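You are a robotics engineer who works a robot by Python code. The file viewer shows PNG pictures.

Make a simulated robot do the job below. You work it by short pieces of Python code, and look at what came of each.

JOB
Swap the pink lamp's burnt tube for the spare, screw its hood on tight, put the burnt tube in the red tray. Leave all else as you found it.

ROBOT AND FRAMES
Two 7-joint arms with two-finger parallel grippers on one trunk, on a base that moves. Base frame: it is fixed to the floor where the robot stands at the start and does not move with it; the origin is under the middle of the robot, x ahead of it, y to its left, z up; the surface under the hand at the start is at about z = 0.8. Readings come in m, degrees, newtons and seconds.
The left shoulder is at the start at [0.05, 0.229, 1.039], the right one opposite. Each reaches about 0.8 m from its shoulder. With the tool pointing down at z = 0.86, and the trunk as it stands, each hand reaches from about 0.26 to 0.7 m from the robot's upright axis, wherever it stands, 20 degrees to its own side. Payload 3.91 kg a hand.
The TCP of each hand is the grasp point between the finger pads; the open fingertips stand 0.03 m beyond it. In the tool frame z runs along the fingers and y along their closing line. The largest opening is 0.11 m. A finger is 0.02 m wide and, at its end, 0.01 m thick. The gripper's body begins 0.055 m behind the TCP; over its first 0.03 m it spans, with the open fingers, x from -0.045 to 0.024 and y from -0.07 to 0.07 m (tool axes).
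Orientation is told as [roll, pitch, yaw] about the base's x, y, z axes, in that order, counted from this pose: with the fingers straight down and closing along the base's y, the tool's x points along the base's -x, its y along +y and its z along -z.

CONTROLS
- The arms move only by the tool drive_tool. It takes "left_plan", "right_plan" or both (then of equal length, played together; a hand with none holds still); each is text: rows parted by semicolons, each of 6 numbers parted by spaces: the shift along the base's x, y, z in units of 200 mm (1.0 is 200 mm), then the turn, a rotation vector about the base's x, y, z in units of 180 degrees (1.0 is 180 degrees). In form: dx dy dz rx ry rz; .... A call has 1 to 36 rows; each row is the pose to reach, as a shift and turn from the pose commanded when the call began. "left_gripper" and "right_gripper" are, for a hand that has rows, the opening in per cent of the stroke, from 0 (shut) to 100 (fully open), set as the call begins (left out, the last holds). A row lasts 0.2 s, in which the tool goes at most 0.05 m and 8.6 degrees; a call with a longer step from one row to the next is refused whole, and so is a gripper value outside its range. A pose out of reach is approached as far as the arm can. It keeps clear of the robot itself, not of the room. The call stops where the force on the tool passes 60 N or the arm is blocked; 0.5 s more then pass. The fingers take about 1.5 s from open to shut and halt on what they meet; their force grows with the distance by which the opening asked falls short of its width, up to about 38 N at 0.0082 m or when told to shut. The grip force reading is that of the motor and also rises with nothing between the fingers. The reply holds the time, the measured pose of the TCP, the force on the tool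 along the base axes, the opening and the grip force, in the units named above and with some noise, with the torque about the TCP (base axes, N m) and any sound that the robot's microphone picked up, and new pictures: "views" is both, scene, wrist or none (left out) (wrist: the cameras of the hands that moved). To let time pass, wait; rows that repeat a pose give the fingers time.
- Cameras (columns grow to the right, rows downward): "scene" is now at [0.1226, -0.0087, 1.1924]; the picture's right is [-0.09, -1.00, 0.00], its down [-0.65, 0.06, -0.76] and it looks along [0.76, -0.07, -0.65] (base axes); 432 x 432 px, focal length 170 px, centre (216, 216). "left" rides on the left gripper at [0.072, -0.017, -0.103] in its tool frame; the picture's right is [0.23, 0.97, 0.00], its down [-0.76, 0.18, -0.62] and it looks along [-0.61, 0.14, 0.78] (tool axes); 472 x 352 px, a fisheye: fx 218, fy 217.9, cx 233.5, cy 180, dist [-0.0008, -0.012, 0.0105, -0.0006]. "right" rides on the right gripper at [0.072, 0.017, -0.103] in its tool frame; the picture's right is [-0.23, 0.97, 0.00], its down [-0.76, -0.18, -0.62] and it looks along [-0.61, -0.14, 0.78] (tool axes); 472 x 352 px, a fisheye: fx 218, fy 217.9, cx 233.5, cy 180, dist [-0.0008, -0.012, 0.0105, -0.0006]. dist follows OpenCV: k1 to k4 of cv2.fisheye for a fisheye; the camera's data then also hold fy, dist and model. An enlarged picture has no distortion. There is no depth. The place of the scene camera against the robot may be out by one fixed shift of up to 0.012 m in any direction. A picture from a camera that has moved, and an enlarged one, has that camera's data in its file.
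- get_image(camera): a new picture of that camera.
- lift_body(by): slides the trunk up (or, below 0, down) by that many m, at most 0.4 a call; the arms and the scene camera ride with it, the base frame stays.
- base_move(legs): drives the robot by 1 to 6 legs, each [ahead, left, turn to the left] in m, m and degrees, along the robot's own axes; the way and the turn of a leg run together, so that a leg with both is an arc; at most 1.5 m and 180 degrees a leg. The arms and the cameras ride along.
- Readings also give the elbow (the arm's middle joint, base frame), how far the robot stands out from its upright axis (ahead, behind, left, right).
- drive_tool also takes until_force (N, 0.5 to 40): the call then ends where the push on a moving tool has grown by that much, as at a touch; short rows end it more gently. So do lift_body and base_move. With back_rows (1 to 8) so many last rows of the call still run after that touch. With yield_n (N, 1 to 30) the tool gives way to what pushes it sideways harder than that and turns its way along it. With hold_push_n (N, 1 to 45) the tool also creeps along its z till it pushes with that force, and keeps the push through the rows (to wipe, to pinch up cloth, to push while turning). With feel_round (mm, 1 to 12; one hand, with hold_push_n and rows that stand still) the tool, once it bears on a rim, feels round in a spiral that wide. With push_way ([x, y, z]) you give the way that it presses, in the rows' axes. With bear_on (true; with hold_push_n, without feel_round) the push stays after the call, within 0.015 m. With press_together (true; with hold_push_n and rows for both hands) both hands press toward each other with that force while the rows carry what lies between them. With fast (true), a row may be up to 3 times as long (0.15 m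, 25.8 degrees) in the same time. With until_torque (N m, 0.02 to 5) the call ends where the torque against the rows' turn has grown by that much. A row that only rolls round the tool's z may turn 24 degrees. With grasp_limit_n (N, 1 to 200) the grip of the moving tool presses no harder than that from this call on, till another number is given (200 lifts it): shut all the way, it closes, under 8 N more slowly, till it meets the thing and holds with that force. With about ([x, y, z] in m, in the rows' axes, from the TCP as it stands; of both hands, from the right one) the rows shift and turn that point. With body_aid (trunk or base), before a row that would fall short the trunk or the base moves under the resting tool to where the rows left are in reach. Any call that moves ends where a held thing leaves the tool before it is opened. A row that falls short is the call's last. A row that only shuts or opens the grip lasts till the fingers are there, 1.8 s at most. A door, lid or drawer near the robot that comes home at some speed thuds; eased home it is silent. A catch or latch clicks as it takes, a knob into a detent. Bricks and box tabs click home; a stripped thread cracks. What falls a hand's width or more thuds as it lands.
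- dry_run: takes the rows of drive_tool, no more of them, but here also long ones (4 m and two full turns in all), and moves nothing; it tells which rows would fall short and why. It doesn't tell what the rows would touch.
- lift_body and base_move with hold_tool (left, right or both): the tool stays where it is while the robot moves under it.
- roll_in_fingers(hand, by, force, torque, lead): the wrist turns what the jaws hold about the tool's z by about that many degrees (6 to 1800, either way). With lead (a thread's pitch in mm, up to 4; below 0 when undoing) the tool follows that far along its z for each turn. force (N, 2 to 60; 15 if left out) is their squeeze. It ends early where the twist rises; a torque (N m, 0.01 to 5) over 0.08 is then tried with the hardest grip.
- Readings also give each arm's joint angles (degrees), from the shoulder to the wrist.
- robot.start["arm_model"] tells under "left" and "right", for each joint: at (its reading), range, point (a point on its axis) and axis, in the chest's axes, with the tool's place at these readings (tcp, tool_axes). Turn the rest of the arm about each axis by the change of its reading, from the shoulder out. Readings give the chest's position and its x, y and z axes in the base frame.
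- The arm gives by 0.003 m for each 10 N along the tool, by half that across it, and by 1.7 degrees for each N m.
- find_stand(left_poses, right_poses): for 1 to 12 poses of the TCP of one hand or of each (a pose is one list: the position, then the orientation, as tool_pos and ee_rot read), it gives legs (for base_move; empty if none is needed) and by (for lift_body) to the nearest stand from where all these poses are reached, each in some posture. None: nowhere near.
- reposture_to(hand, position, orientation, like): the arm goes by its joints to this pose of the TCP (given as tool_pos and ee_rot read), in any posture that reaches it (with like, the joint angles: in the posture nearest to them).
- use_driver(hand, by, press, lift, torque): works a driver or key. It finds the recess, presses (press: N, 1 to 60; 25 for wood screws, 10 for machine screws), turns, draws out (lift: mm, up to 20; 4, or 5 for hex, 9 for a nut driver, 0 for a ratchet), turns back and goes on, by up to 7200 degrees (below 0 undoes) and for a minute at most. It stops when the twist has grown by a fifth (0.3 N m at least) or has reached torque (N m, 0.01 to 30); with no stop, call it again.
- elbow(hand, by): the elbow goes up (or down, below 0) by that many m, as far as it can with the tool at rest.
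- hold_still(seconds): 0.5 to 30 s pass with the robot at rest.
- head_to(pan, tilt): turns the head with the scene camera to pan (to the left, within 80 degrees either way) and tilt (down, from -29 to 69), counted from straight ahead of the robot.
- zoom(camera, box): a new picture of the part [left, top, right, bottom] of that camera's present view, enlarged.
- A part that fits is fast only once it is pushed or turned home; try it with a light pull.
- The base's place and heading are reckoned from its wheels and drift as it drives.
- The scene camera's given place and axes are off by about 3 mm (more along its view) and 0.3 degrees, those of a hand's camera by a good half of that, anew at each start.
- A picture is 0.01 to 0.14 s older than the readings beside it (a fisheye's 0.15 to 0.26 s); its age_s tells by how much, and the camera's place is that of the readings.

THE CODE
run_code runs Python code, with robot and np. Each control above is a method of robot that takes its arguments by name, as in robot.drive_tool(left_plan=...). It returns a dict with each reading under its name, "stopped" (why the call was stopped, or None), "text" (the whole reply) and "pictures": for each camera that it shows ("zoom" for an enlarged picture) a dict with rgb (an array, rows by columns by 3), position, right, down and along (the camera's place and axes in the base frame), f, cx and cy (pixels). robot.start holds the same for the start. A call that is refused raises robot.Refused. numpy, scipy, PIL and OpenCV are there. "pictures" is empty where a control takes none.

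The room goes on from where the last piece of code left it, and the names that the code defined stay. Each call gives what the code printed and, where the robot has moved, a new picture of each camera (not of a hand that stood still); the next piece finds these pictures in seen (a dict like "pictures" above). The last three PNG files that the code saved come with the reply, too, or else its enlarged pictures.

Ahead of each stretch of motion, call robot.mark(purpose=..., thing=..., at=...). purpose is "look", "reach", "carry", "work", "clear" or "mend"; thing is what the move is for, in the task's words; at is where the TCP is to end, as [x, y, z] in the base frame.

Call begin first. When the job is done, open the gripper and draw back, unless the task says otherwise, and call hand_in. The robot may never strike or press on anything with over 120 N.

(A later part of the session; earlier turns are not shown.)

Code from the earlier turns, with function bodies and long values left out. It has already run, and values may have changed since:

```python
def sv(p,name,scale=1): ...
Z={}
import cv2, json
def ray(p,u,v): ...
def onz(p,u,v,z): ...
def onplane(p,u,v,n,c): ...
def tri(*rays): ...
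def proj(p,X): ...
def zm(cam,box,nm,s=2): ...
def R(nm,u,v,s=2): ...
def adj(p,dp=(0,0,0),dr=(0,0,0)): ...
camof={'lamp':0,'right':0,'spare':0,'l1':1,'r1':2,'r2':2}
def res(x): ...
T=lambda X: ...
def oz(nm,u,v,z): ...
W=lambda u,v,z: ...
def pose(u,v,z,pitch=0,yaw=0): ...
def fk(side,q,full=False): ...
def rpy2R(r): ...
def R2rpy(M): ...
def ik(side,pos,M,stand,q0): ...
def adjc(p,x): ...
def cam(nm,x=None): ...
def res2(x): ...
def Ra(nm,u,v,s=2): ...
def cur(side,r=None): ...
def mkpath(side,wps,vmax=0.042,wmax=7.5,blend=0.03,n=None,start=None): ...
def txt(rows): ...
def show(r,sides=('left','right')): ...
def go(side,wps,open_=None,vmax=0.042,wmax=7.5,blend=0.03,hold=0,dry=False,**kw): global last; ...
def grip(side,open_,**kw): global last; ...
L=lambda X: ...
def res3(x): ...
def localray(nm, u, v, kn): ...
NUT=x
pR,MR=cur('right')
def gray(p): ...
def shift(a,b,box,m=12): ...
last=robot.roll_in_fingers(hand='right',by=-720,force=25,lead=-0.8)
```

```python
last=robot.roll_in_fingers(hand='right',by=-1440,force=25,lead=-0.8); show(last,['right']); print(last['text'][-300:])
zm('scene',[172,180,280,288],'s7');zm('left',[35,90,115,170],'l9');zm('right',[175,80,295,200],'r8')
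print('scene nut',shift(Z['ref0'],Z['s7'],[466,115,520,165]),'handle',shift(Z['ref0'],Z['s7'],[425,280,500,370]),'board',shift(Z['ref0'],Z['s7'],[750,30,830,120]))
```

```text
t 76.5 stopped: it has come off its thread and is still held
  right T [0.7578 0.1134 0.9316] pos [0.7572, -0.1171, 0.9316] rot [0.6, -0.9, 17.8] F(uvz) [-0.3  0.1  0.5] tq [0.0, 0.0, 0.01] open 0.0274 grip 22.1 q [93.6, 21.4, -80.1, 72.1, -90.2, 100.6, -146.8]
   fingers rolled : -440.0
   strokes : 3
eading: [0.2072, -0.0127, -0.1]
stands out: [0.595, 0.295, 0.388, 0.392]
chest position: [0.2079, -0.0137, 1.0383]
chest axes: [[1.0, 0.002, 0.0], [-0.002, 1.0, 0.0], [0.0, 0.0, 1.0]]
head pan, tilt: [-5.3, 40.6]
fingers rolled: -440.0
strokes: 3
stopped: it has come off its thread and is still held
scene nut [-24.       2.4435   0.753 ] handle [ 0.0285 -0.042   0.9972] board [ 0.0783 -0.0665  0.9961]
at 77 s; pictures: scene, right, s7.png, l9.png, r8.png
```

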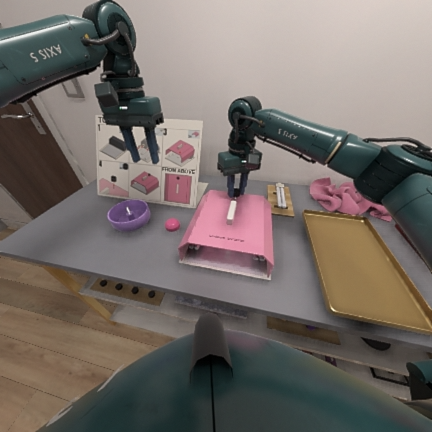

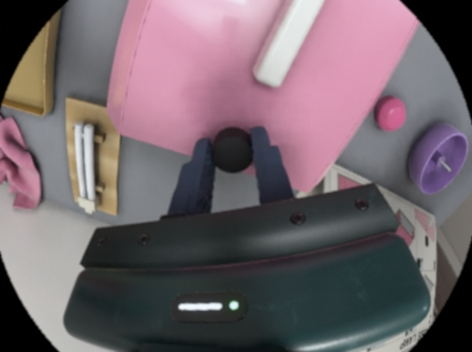

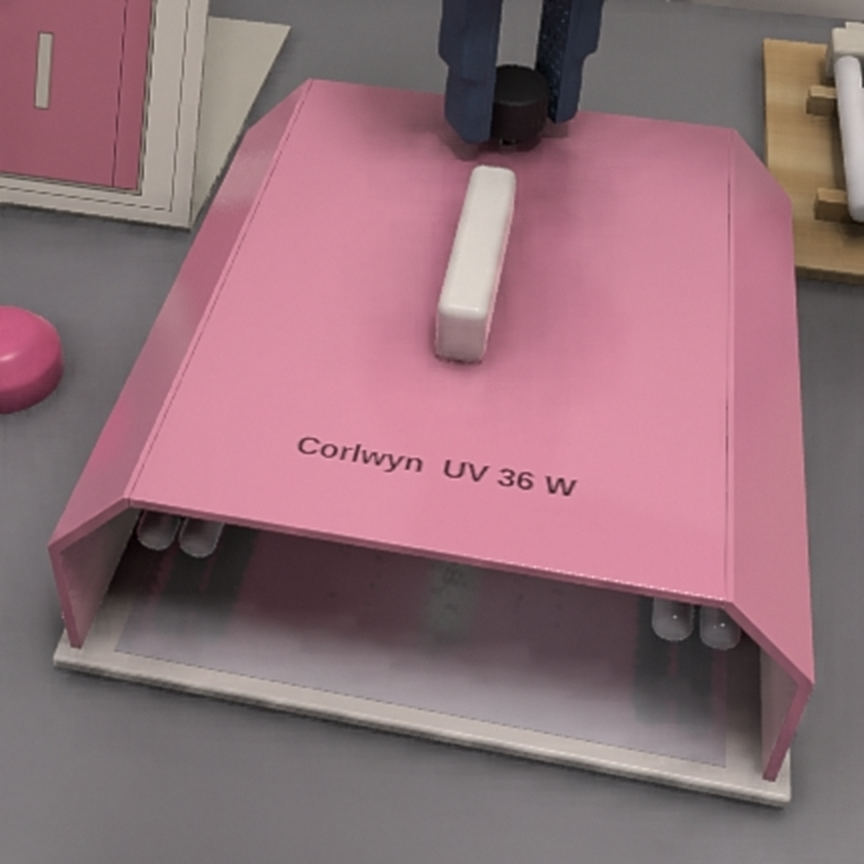

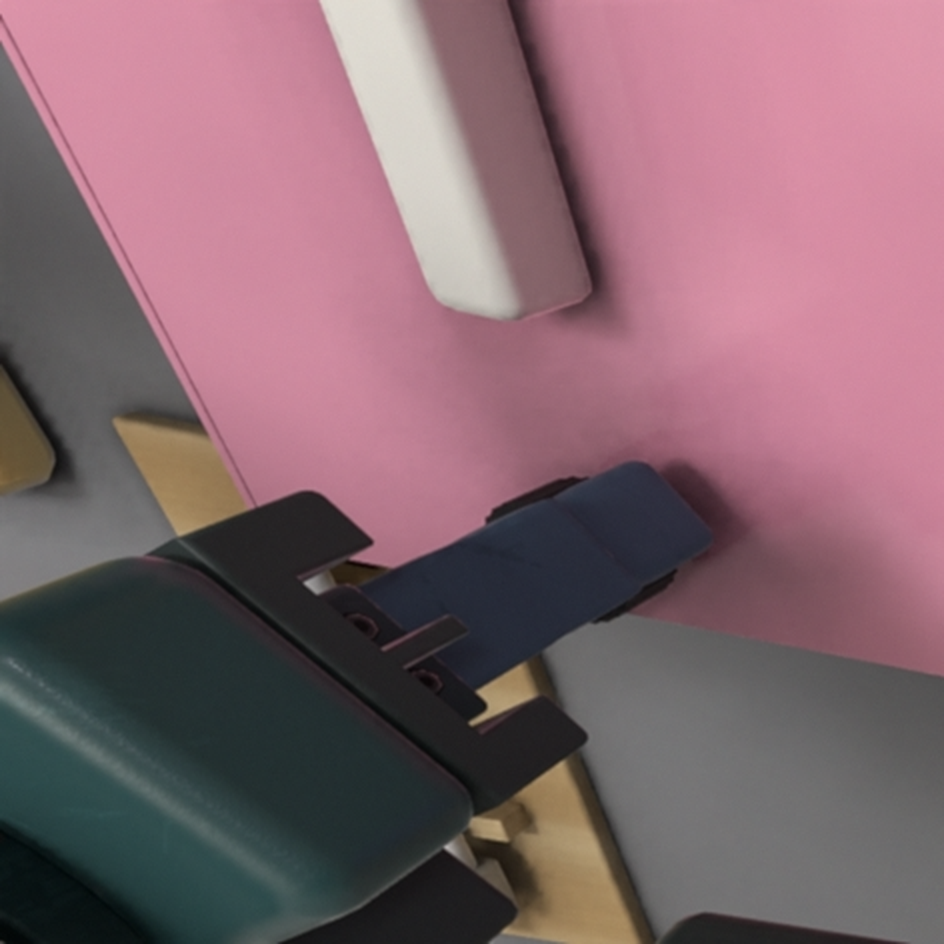

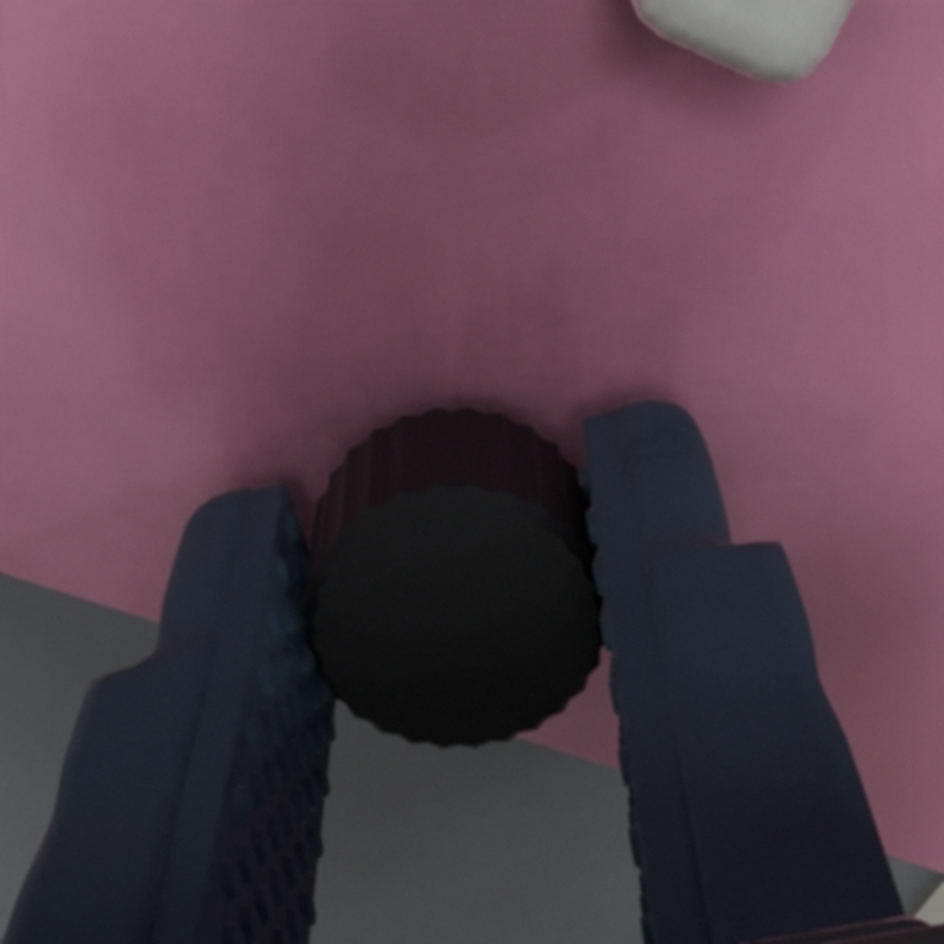

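```python
NUTOFF=cur('right'); Z['nut_in_hand']=Z['r8']; camof['nut_in_hand']=2
p0=NUTOFF[0]; tgt=W(.74,-.185,.848)
robot.mark(purpose="carry",thing="hood nut",at=L(W(.74,-.185,.836)))
go('right',[(p0+[0,0,.035],None),(W(.745,-.06,.966),[0.3,-0.5,-8]),(W(.74,-.185,.91),[0,-0.5,-20]),(tgt,None)],blend=0.02)
go('right',[(W(.74,-.185,.826),None)],vmax=0.003,until_force=3)
zm('scene',[205,170,265,230],'s8');zm('left',[35,90,115,170],'l10');zm('right',[175,80,295,200],'r9')
camof.update(s8=0,l10=1,r9=2)
```

```text
t 79.1 stopped: None
  right T [ 0.7375 -0.1852  0.8469] pos [0.6491, -0.3961, 0.8469] rot [-0.1, -0.5, -19.4] F(uvz) [0.4 0.2 0.8] tq [0.01, -0.01, 0.0] open 0.0272 grip 36.8 q [85.1, 71.2, -84.2, 101.2, -91.8, 91.0, -130.4]
   right joints allow a turn about the tool's z of : [300.0, -40.0]
t 81.1 stopped: stopped in row 7 (right hand): the force on the tool changed by as much as was asked; the commanded pose now lies on the row's line, as far along as the tool got
  right T [ 0.7409 -0.1861  0.8338] pos [0.652, -0.398, 0.8338] rot [-0.1, -0.4, -19.4] F(uvz) [-0.6  0.3  0.9] tq [0.04, 0.04, 0.01] open 0.0272 grip 38.1 q [83.6, 70.8, -84.7, 100.5, -92.6, 89.3, -130.7]
   right joints allow a turn about the tool's z of : [300.0, -40.0]
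   stopped in row 7 (right hand) : the force on the tool changed by as much as was asked; the commanded pose now lies on the row's line, as far along as the tool got
at 81 s; pictures: scene, right, s8.png, l10.png, r9.png
```

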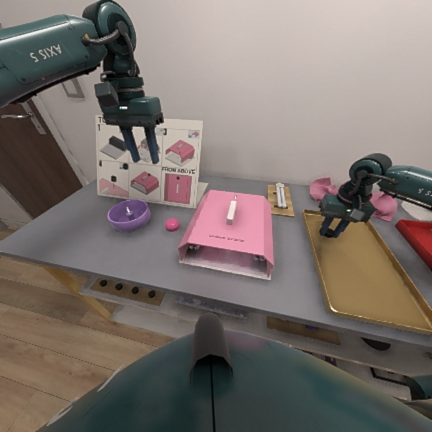

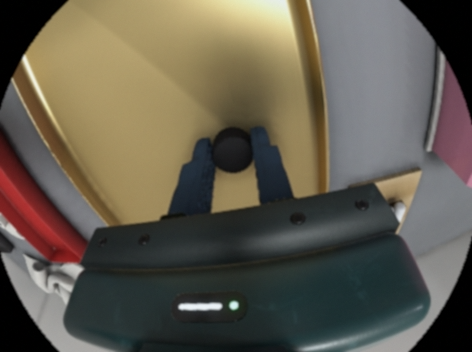

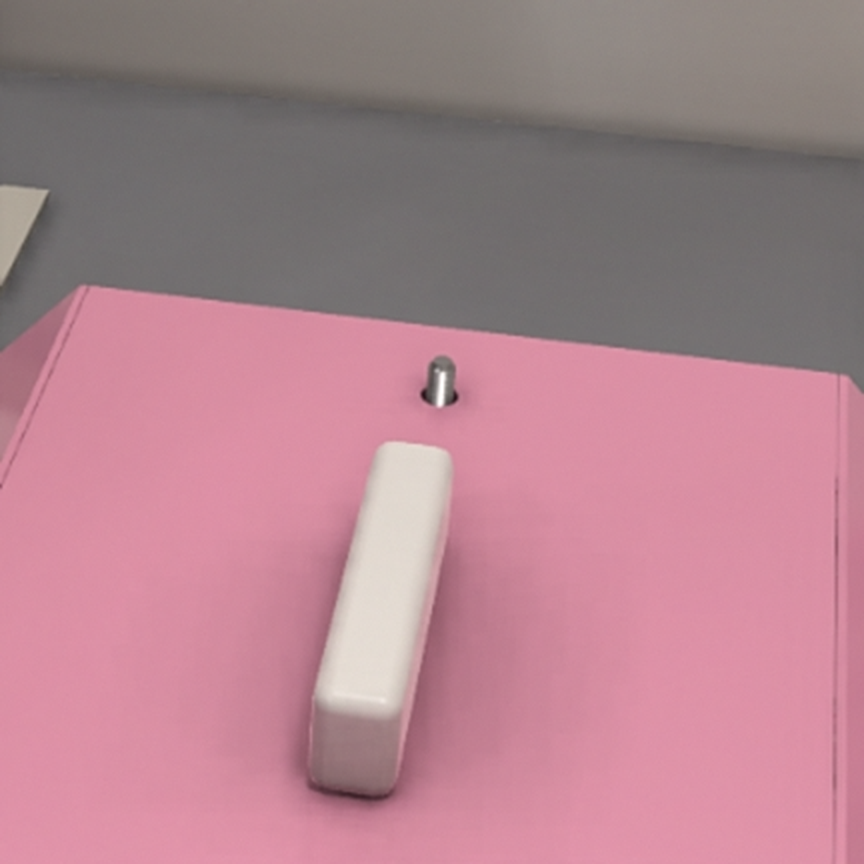

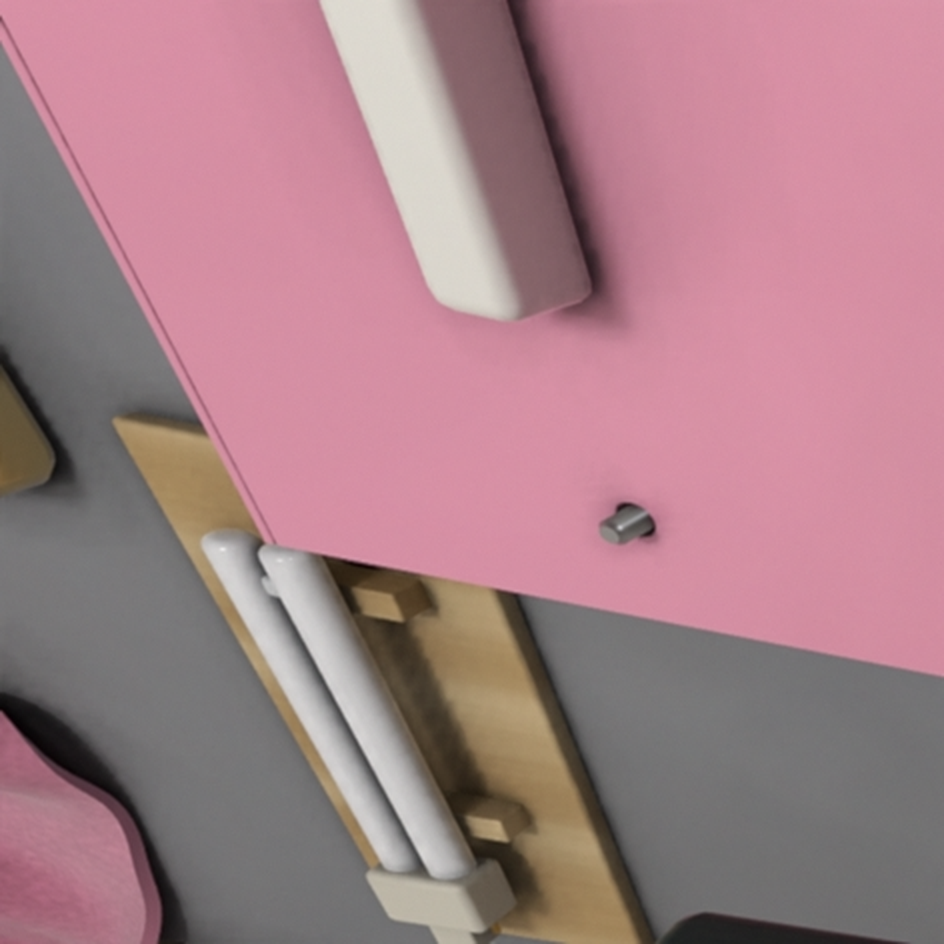

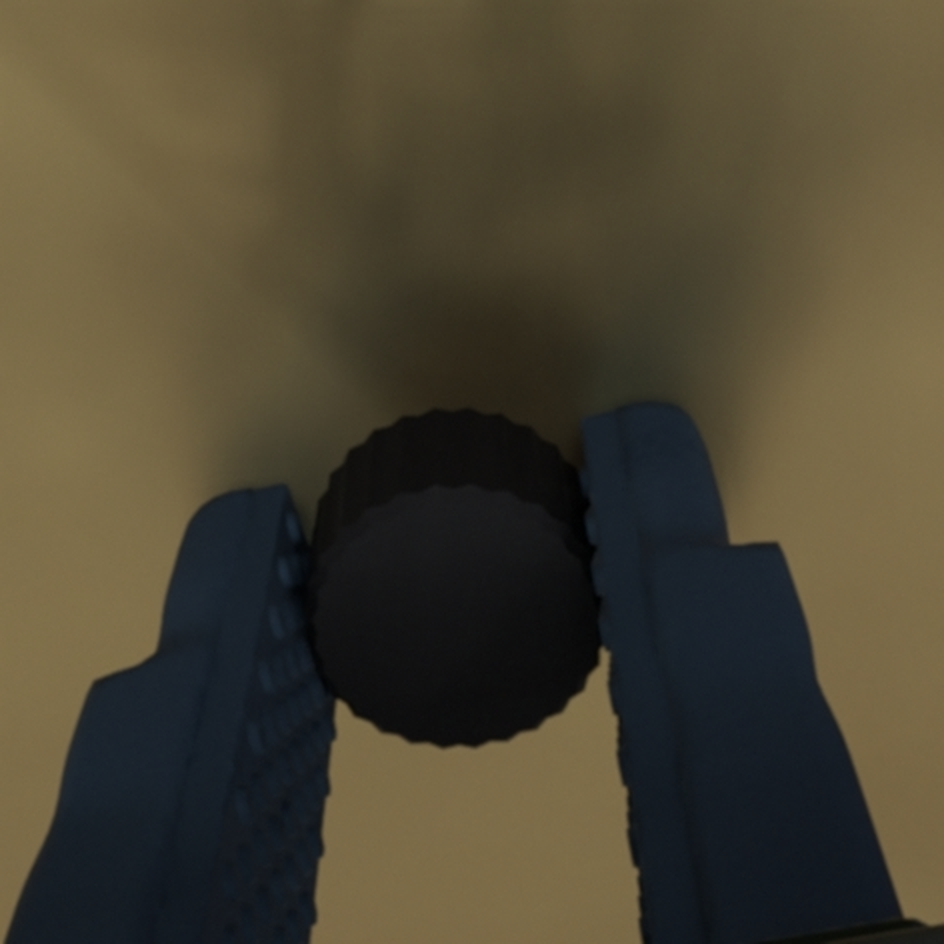

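```python
NUTTRAY=cur('right')
zm('left',[35,135,85,195],'l_spare'); camof['l_spare']=1
def go2(lw,rw,lo=None,ro=None,vmax=0.042,blend=0.03,dry=False,**kw):
    global last
    n=max(len(mkpath('left',lw,vmax,blend=blend)),len(mkpath('right',rw,vmax,blend=blend)))
    a=dict(left_plan=txt(mkpath('left',lw,vmax,blend=blend,n=n)),right_plan=txt(mkpath('right',rw,vmax,blend=blend,n=n)))
    if dry: print(n,robot.dry_run(**a)['text']); return
    if lo is not None: a['left_gripper']=lo/.11*100
    if ro is not None: a['right_gripper']=ro/.11*100
    last=robot.drive_tool(**a,**kw); show(last)
robot.mark(purpose="clear",thing="hood nut",at=L(W(.74,-.185,.89)))
grip('right',0.048)
YAW=-17.25
robot.mark(purpose="reach",thing="hood",at=L(W(.668,.113,.924)))
go2([(W(.668,.112,.97),[0,0,YAW])],[(W(.741,-.186,.895),None),(W(.72,-.14,.95),[0,-22,YAW])],lo=0.036,blend=0.025)
zm('left',[150,20,320,190],'l11');zm('scene',[195,160,275,240],'s9');camof.update(l11=1,s9=0)
```

```text
t 81.6 stopped: None
  right T [ 0.7409 -0.186   0.8338] pos [0.6521, -0.3979, 0.8338] rot [-0.1, -0.4, -19.4] F(uvz) [-0.8 -0.4 -0.5] tq [0.03, 0.03, -0.02] open 0.0479 grip 0.0 q [83.6, 70.8, -84.7, 100.5, -92.6, 89.3, -130.7]
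   left_mean force : [0.44, 0.3, -0.06]
   right_mean force : [-0.06, -0.09, 0.24]
   right joints allow a turn about the tool's z of : [300.0, -40.0]
t 83.6 stopped: None
  left T [0.6691 0.1127 0.9704] pos [0.6723, -0.0914, 0.9704] rot [0.0, -0.1, -17.1] F(uvz) [-0.6  0.3  0. ] tq [0.02, 0.0, 0.02] open 0.0357 grip 0.0 q [107.7, -2.5, -91.8, 67.4, -72.7, 94.3, -126.9]
  right T [ 0.7191 -0.1404  0.9516] pos [0.6448, -0.3479, 0.9516] rot [0.3, -22.2, -17.6] F(uvz) [ 0.1 -0.5 -0.3] tq [-0.01, 0.01, -0.02] open 0.0479 grip 0.1 q [93.4, 72.5, -76.1, 119.8, -100.6, 94.5, -117.0]
   left joints allow a turn about the tool's z of : [40.0, -320.0]
   right joints allow a turn about the tool's z of : [290.0, -50.0]
at 84 s; pictures: scene, right, left, l_spare.png, l11.png, s9.png
```

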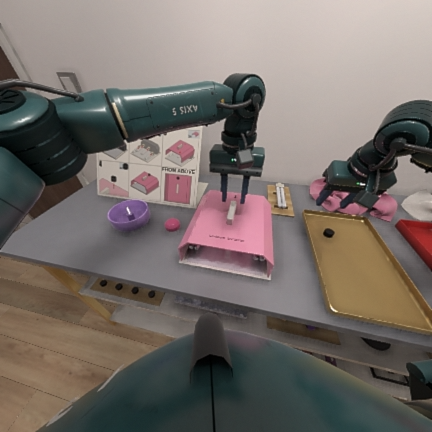

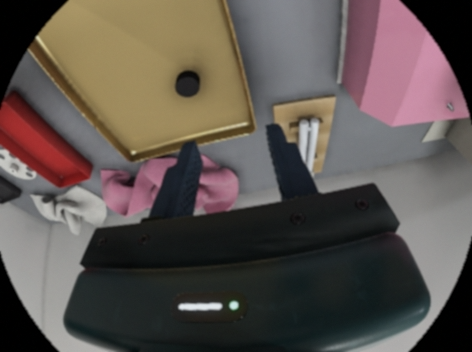

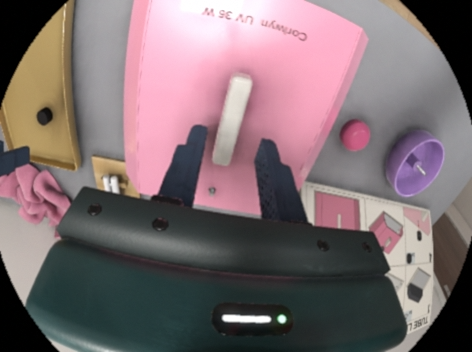

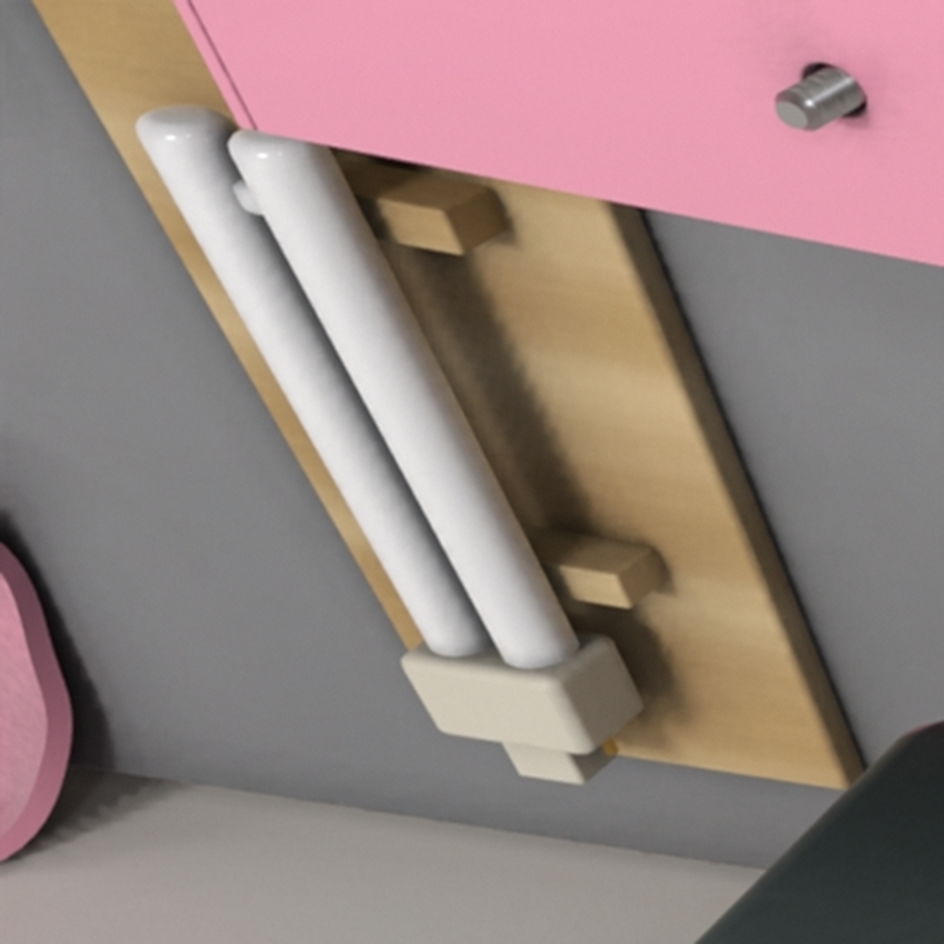

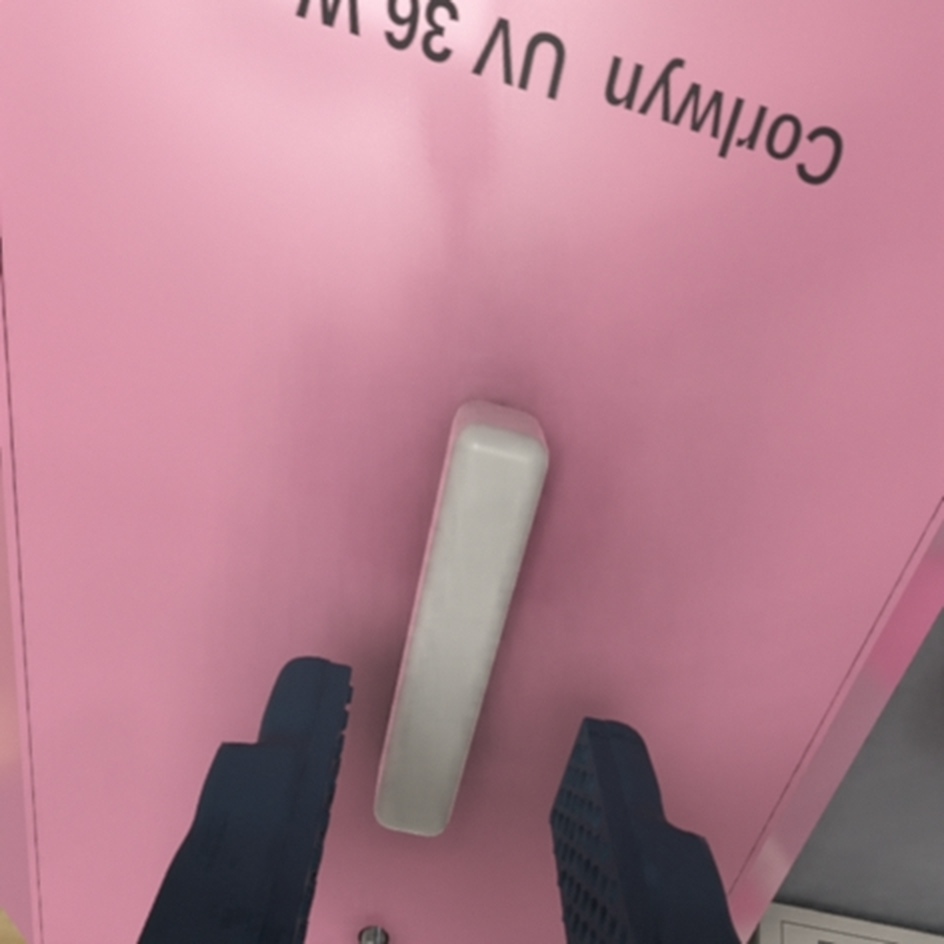

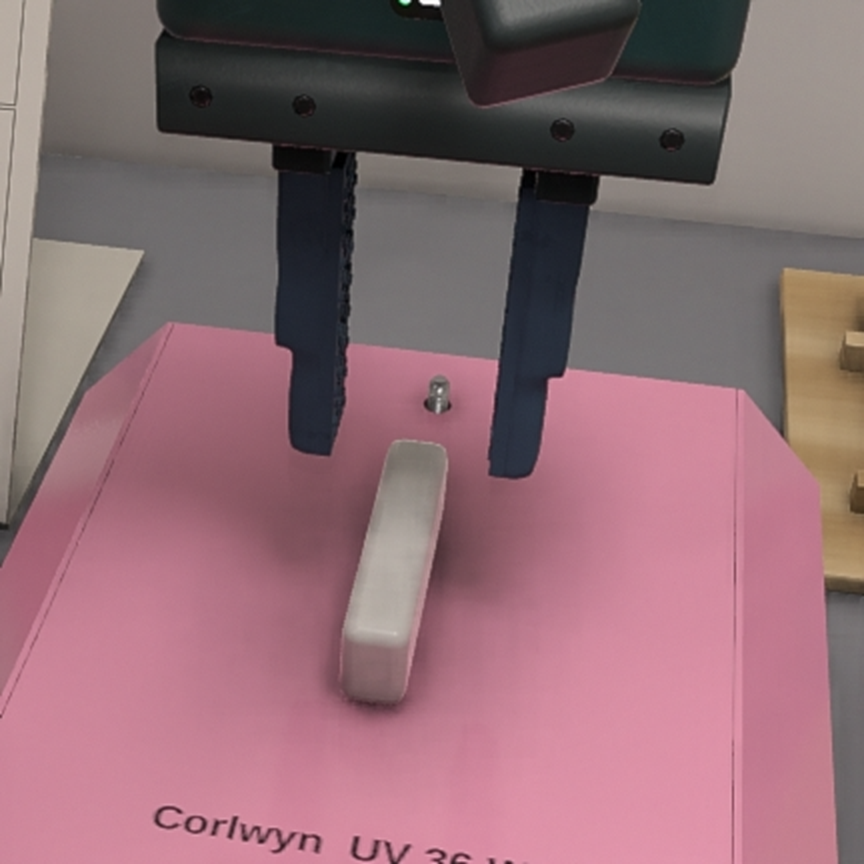

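```python
pL,ML=cur('left')
KN3=[k+(pL,ML,0.0357) for k in [('s9',330,455,1,1),('s9',489,474,1,-1),('l11',349,667,1,-1),('l11',585,717,1,1),('l11',551,820,-1,1)]]
for nm in('s9','l11'): print([(sx,sg,np.round(proj(cam(nm),pL+ML@np.array([sx*.0094,sg*0.0183,0.03]))*2)) for sg in(-1,1) for sx in (1,-1)])
a,e=tri(localray('s9',376,634,KN3),localray('l11',505,440,KN3)); print(T(a),e)
b,e=tri(localray('s9',419,441,KN3),localray('l11',410,833,KN3)); print(T(b),e)
c,e=tri(localray('s9',437,406,KN3),localray('l11',374,938,KN3)); print(T(c),e)
def lz(nm,u,v,z,kn):
    o,d=localray(nm,u,v,kn); return o+d*(z-o[2])/d[2]
for l in [[(0,243),(42,944)],[(944,497),(730,893)],[(455,430),(374,812)],[(549,460),(446,828)]]:
    A=[lz('l11',*q,0.89 if l[0][0] in(0,944) else .911,KN3) for q in l]; d=A[1]-A[0]; print(T(A[0]),T(A[1]),np.degrees(np.arctan2(d[1],d[0])))
```

```text
[(1, -1, array([481., 470.])), (-1, -1, array([490., 424.])), (1, 1, array([327., 451.])), (-1, 1, array([340., 406.]))]
[(1, -1, array([346., 663.])), (-1, -1, array([329., 767.])), (1, 1, array([573., 713.])), (-1, 1, array([540., 809.]))]
[0.6281 0.1125 0.9139] [0.0017826051547808518, 0.0017826051547808238]
[0.7052 0.113  0.9147] [0.0019044655715426532, 0.0019044655715425576]
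[0.7557 0.1129 0.8918] [0.0021694624190306436, 0.0021694624190305286]
[0.6237 0.0254 0.89  ] [0.7799 0.0254 0.89  ] -17.308853454023055
[0.623  0.1965 0.89  ] [0.7214 0.1964 0.89  ] -17.399890380498853
[0.6292 0.1028 0.911 ] [0.7043 0.103  0.911 ] -17.172575559611975
[0.63   0.1188 0.911 ] [0.7047 0.1186 0.911 ] -17.445137840909883
at 84 s; pictures: none, as the robot has not moved
```

```python
import time
a0=Z['l11']; b0=Z['s9']
zm('left',[150,20,320,190],'l11');zm('scene',[195,160,275,240],'s9')
print(shift(a0,Z['l11'],[430,380,570,500]),shift(b0,Z['s9'],[280,330,350,470]),shift(b0,Z['s9'],[330,600,420,720]))
r=robot.get_image(camera='left'); print(r['text'][:400])
```

```text
[0.0088 0.0301 0.9992] [0.0027 0.0062 0.9995] [-0.037  -0.0357  0.9995]
taken
at 84 s; pictures: l11.png, s9.png
```

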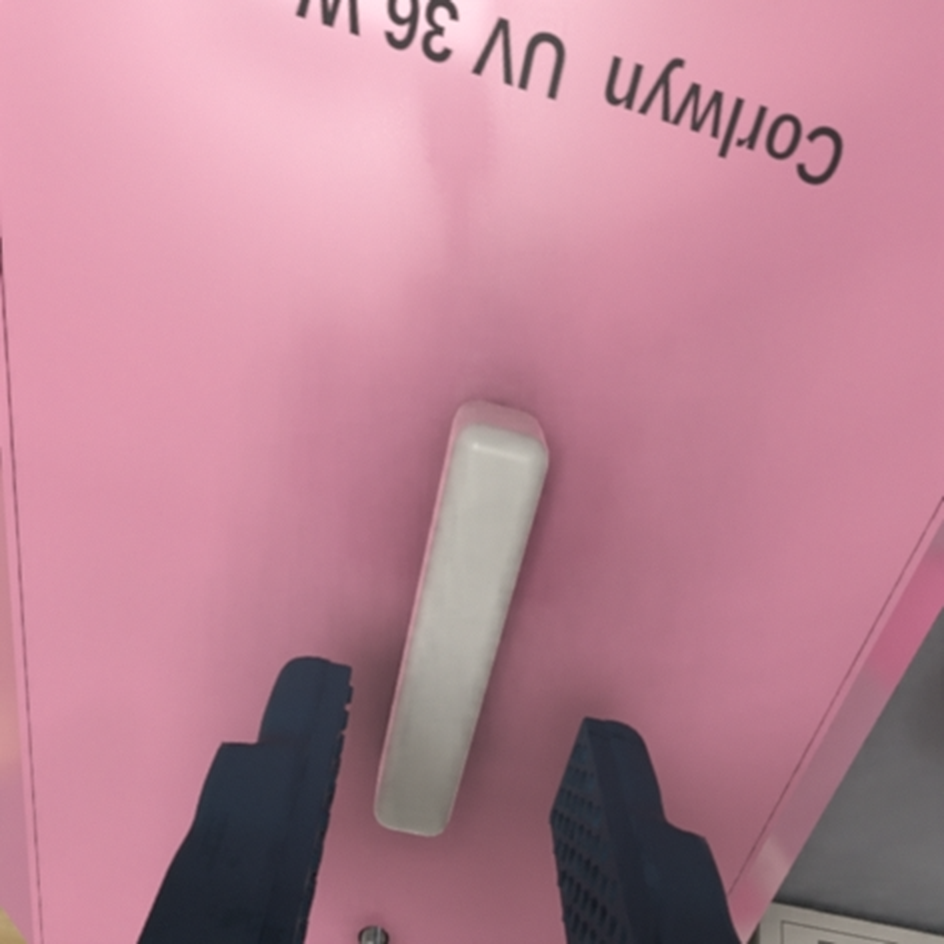

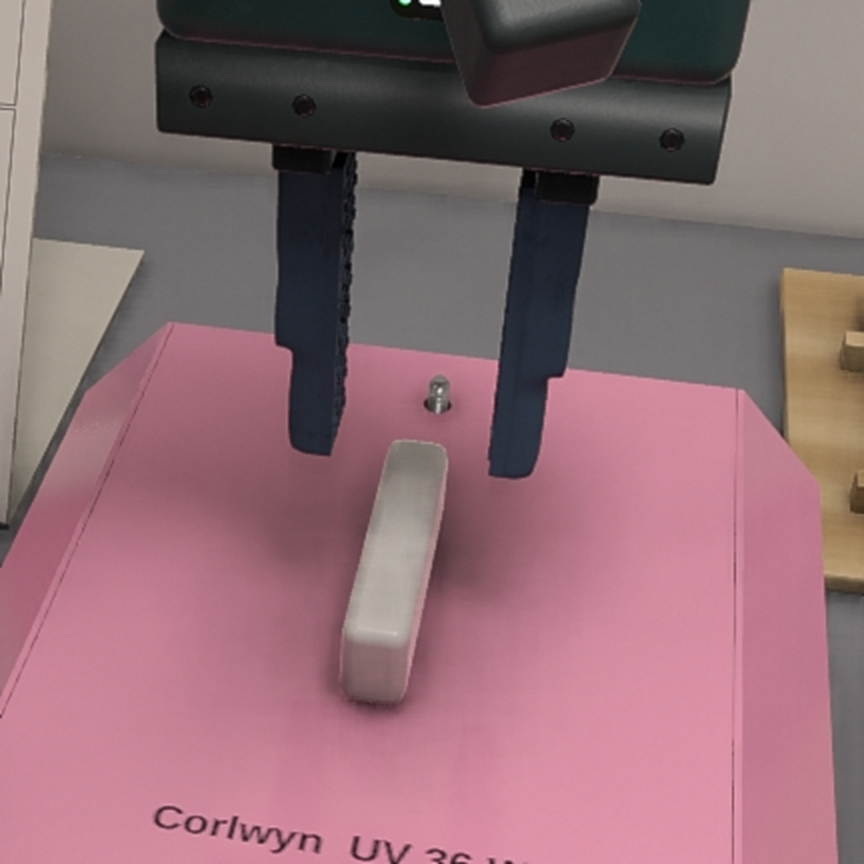

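```python
last=robot.hold_still(seconds=0.5); show(last)
zm('left',[150,20,320,190],'l11');zm('scene',[195,160,275,240],'s9')
print(shift(a0,Z['l11'],[430,380,570,500]),shift(b0,Z['s9'],[280,330,350,470]),shift(b0,Z['s9'],[330,600,420,720]))
```

```text
t 84.1 stopped: None
  left T [0.669  0.1131 0.9705] pos [0.6724, -0.091, 0.9705] rot [-0.1, -0.1, -17.1] F(uvz) [-0.  -0.5  0.2] tq [-0.02, -0.02, 0.01] open 0.0357 grip 0.0 q [107.7, -2.4, -91.8, 67.5, -72.7, 94.3, -126.9]
  right T [ 0.7192 -0.1404  0.9513] pos [0.6449, -0.3479, 0.9513] rot [0.3, -22.1, -17.6] F(uvz) [ 0.4 -0.3  1.4] tq [-0.03, 0.03, 0.01] open 0.0479 grip 0.0 q [93.4, 72.5, -76.1, 119.8, -100.5, 94.4, -117.1]
   left_mean force : [-0.23, -0.05, -0.1]
   right_mean force : [0.01, 0.23, -0.06]
[18.6179  4.895   0.9879] [-1.4779 -0.5753  0.9845] [0.1118 0.1092 0.9976]
at 84 s; pictures: scene, l11.png, s9.png
```

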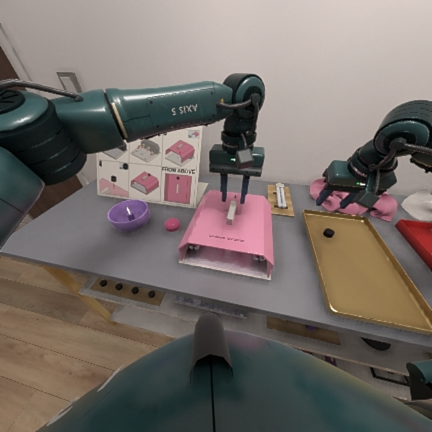

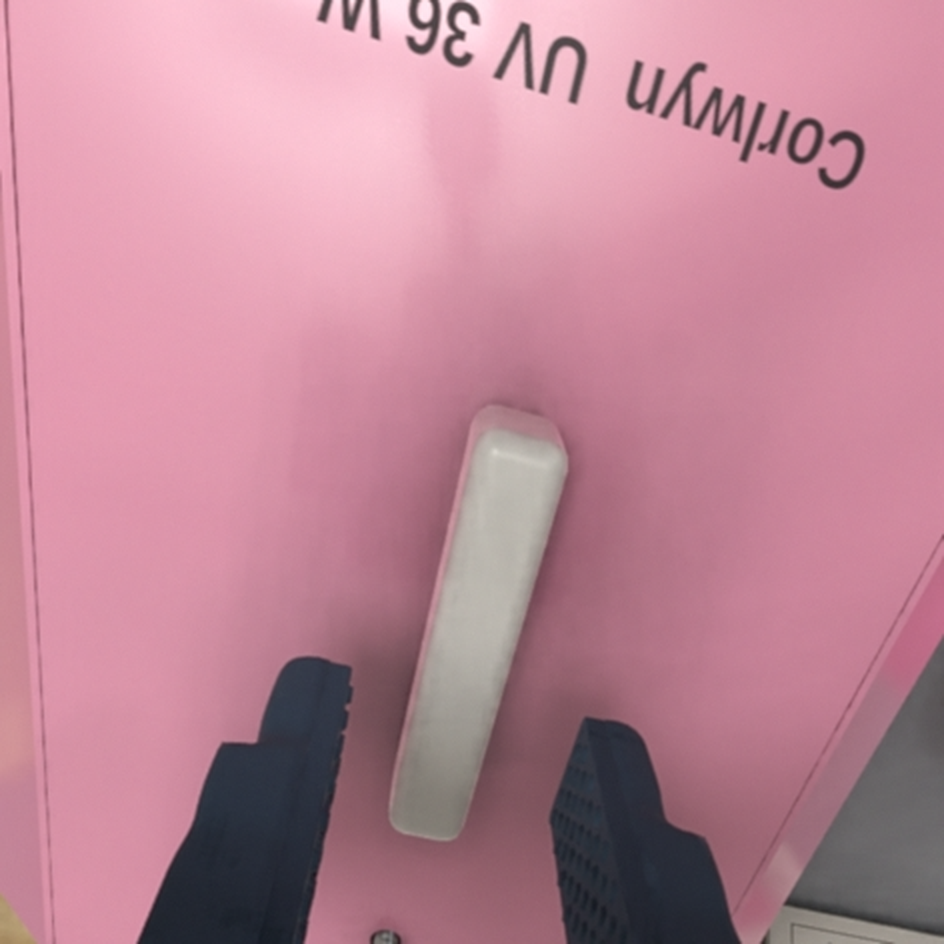

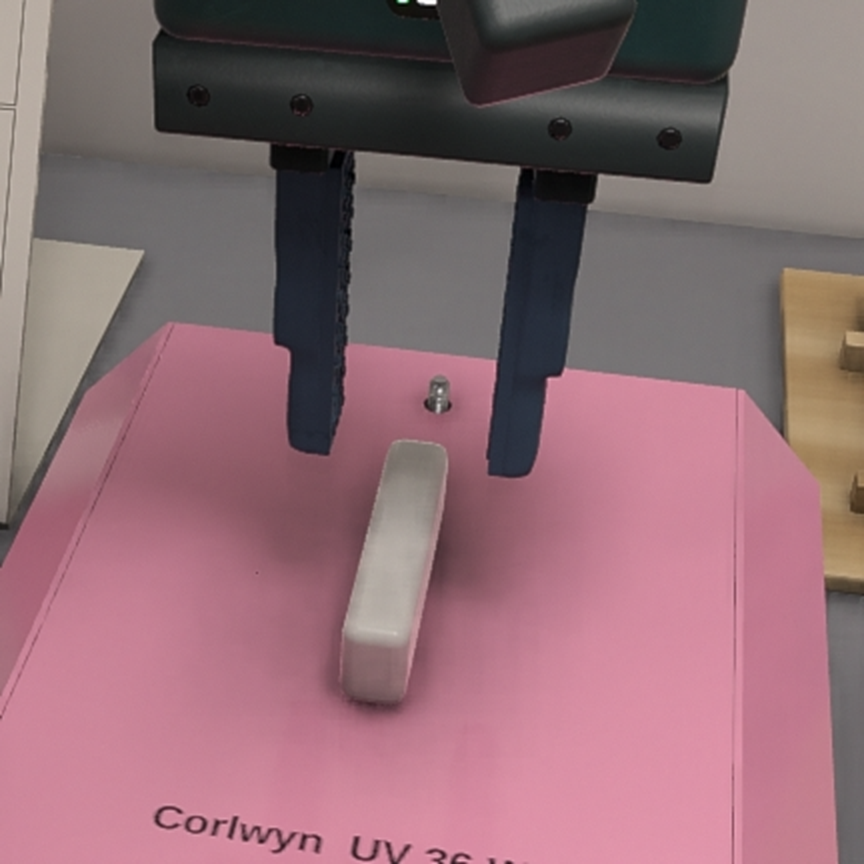

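```python
def settle(sides=('left','right')):
    global last
    last=robot.hold_still(seconds=0.5); show(last,sides)
robot.mark(purpose="reach",thing="hood",at=L(W(.668,.1142,.9245)))
go('left',[(W(.668,.1142,.9245),[-0.1,-0.1,-17.2])],vmax=0.02,open_=0.028)
grip('left',0)
zm('left',[150,60,320,210],'l12');zm('scene',[172,180,280,288],'s10');camof.update(l12=1,s10=0)
print('hood corner',shift(Z['ref0'],Z['s10'],[700,570,830,700]),'base',shift(Z['ref0'],Z['s10'],[740,780,820,820]),'board',shift(Z['ref0'],Z['s10'],[750,30,830,120]))
```

```text
t 85.4 stopped: None
  left T [0.6679 0.1138 0.9236] pos [0.6715, -0.09, 0.9236] rot [-0.1, -0.1, -17.1] F(uvz) [ 1.2 -0.1 -0.8] tq [0.03, 0.01, 0.01] open 0.0286 grip 0.1 q [103.5, -1.2, -94.4, 71.4, -75.8, 89.8, -125.0]
   left joints allow a turn about the tool's z of : [40.0, -320.0]
t 85.9 stopped: None
  left T [0.6679 0.1137 0.9235] pos [0.6715, -0.0901, 0.9235] rot [0.0, -0.1, -17.6] F(uvz) [0.  0.  0.7] tq [0.02, 0.04, -0.09] open 0.0154 grip 38.0 q [103.5, -1.3, -94.3, 71.4, -75.8, 89.8, -125.4]
   left_mean force : [-0.01, -0.11, 0.28]
   right_mean force : [-0.05, -0.38, 0.29]
   left joints allow a turn about the tool's z of : [40.0, -320.0]
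hood corner [ 2.1391 -0.1776  0.9962] base [ 0.2539 -0.1082  0.9955] board [ 0.0563 -0.0392  0.9948]
at 86 s; pictures: scene, left, l12.png, s10.png
```

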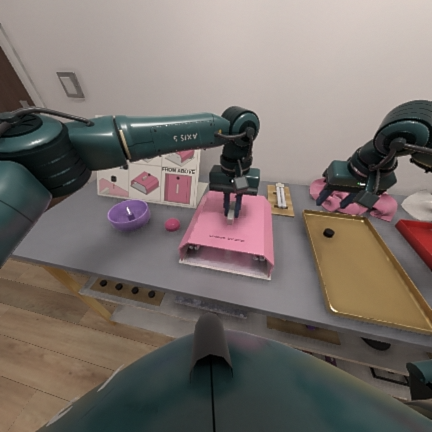

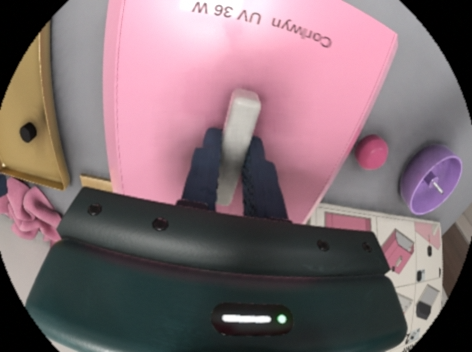

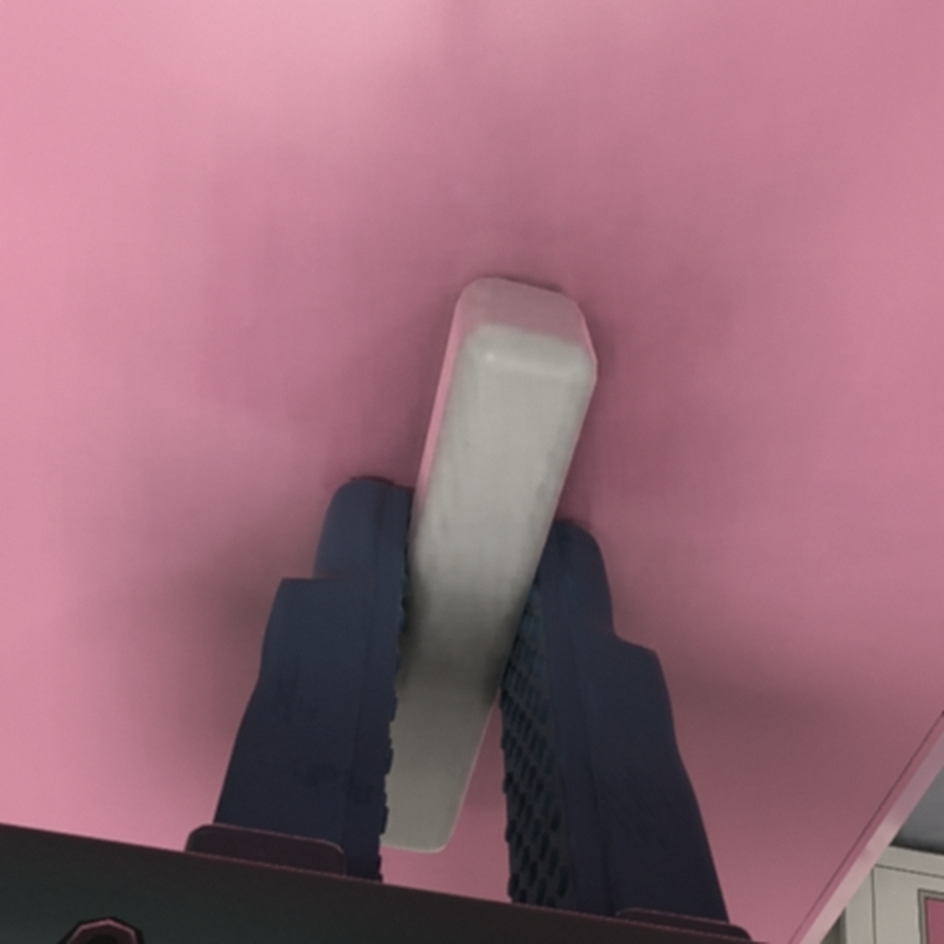

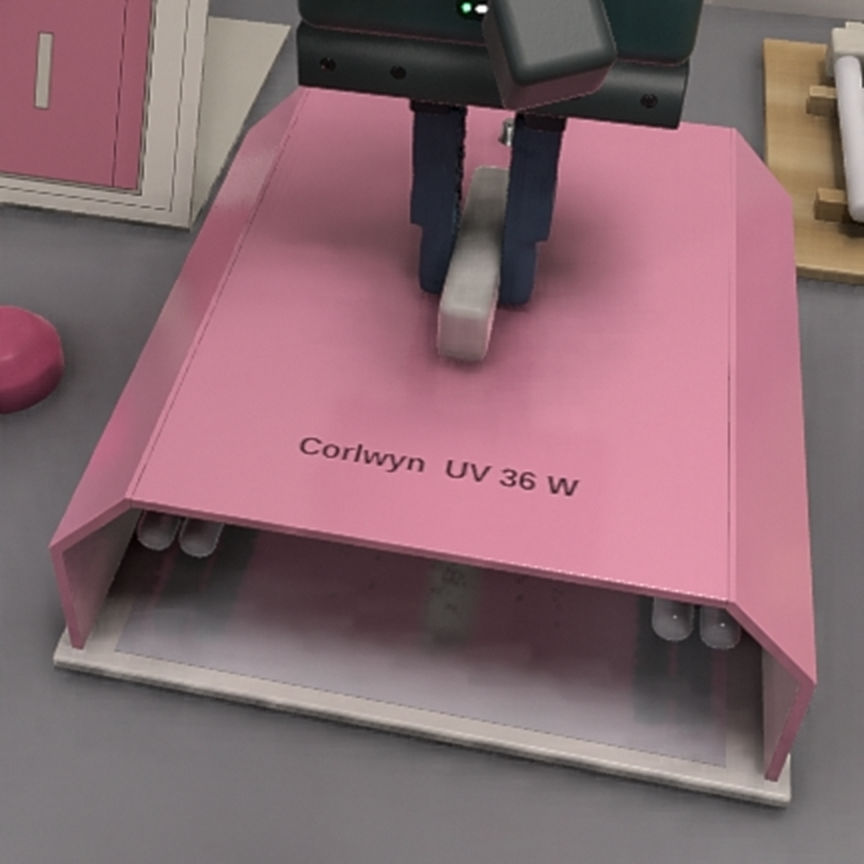

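```python
HOODPOSE=cur('left'); Z['hood_in_hand']=Z['l12']
zm('right',[420,75,472,127],'r_stud0'); camof['r_stud0']=2
Z['l_home']=robot.get_image(camera='left')['pictures']['left']; camof['l_home']=1
robot.mark(purpose="carry",thing="hood",at=L(W(.62,.44,1.04)))
rows=[[0,0,z,0,0,0] for z in (.002,.006,.013,.025,.045,.07,.095,.11,.115)]
last=robot.drive_tool(left_plan=txt(rows)); show(last,['left'])
zm('scene',[172,170,290,288],'s11');camof['s11']=0
```

```text
t 88.0 stopped: None
  left T [0.6676 0.1149 1.0398] pos [0.6716, -0.0888, 1.0398] rot [0.0, -0.1, -17.4] F(uvz) [ 0.5 -0.  -2.6] tq [0.0, 0.0, 0.0] open 0.0153 grip 38.1 q [113.2, -4.5, -87.3, 60.1, -70.0, 101.8, -130.3]
   left joints allow a turn about the tool's z of : [40.0, -330.0]
at 88 s; pictures: scene, left, r_stud0.png, s11.png
```

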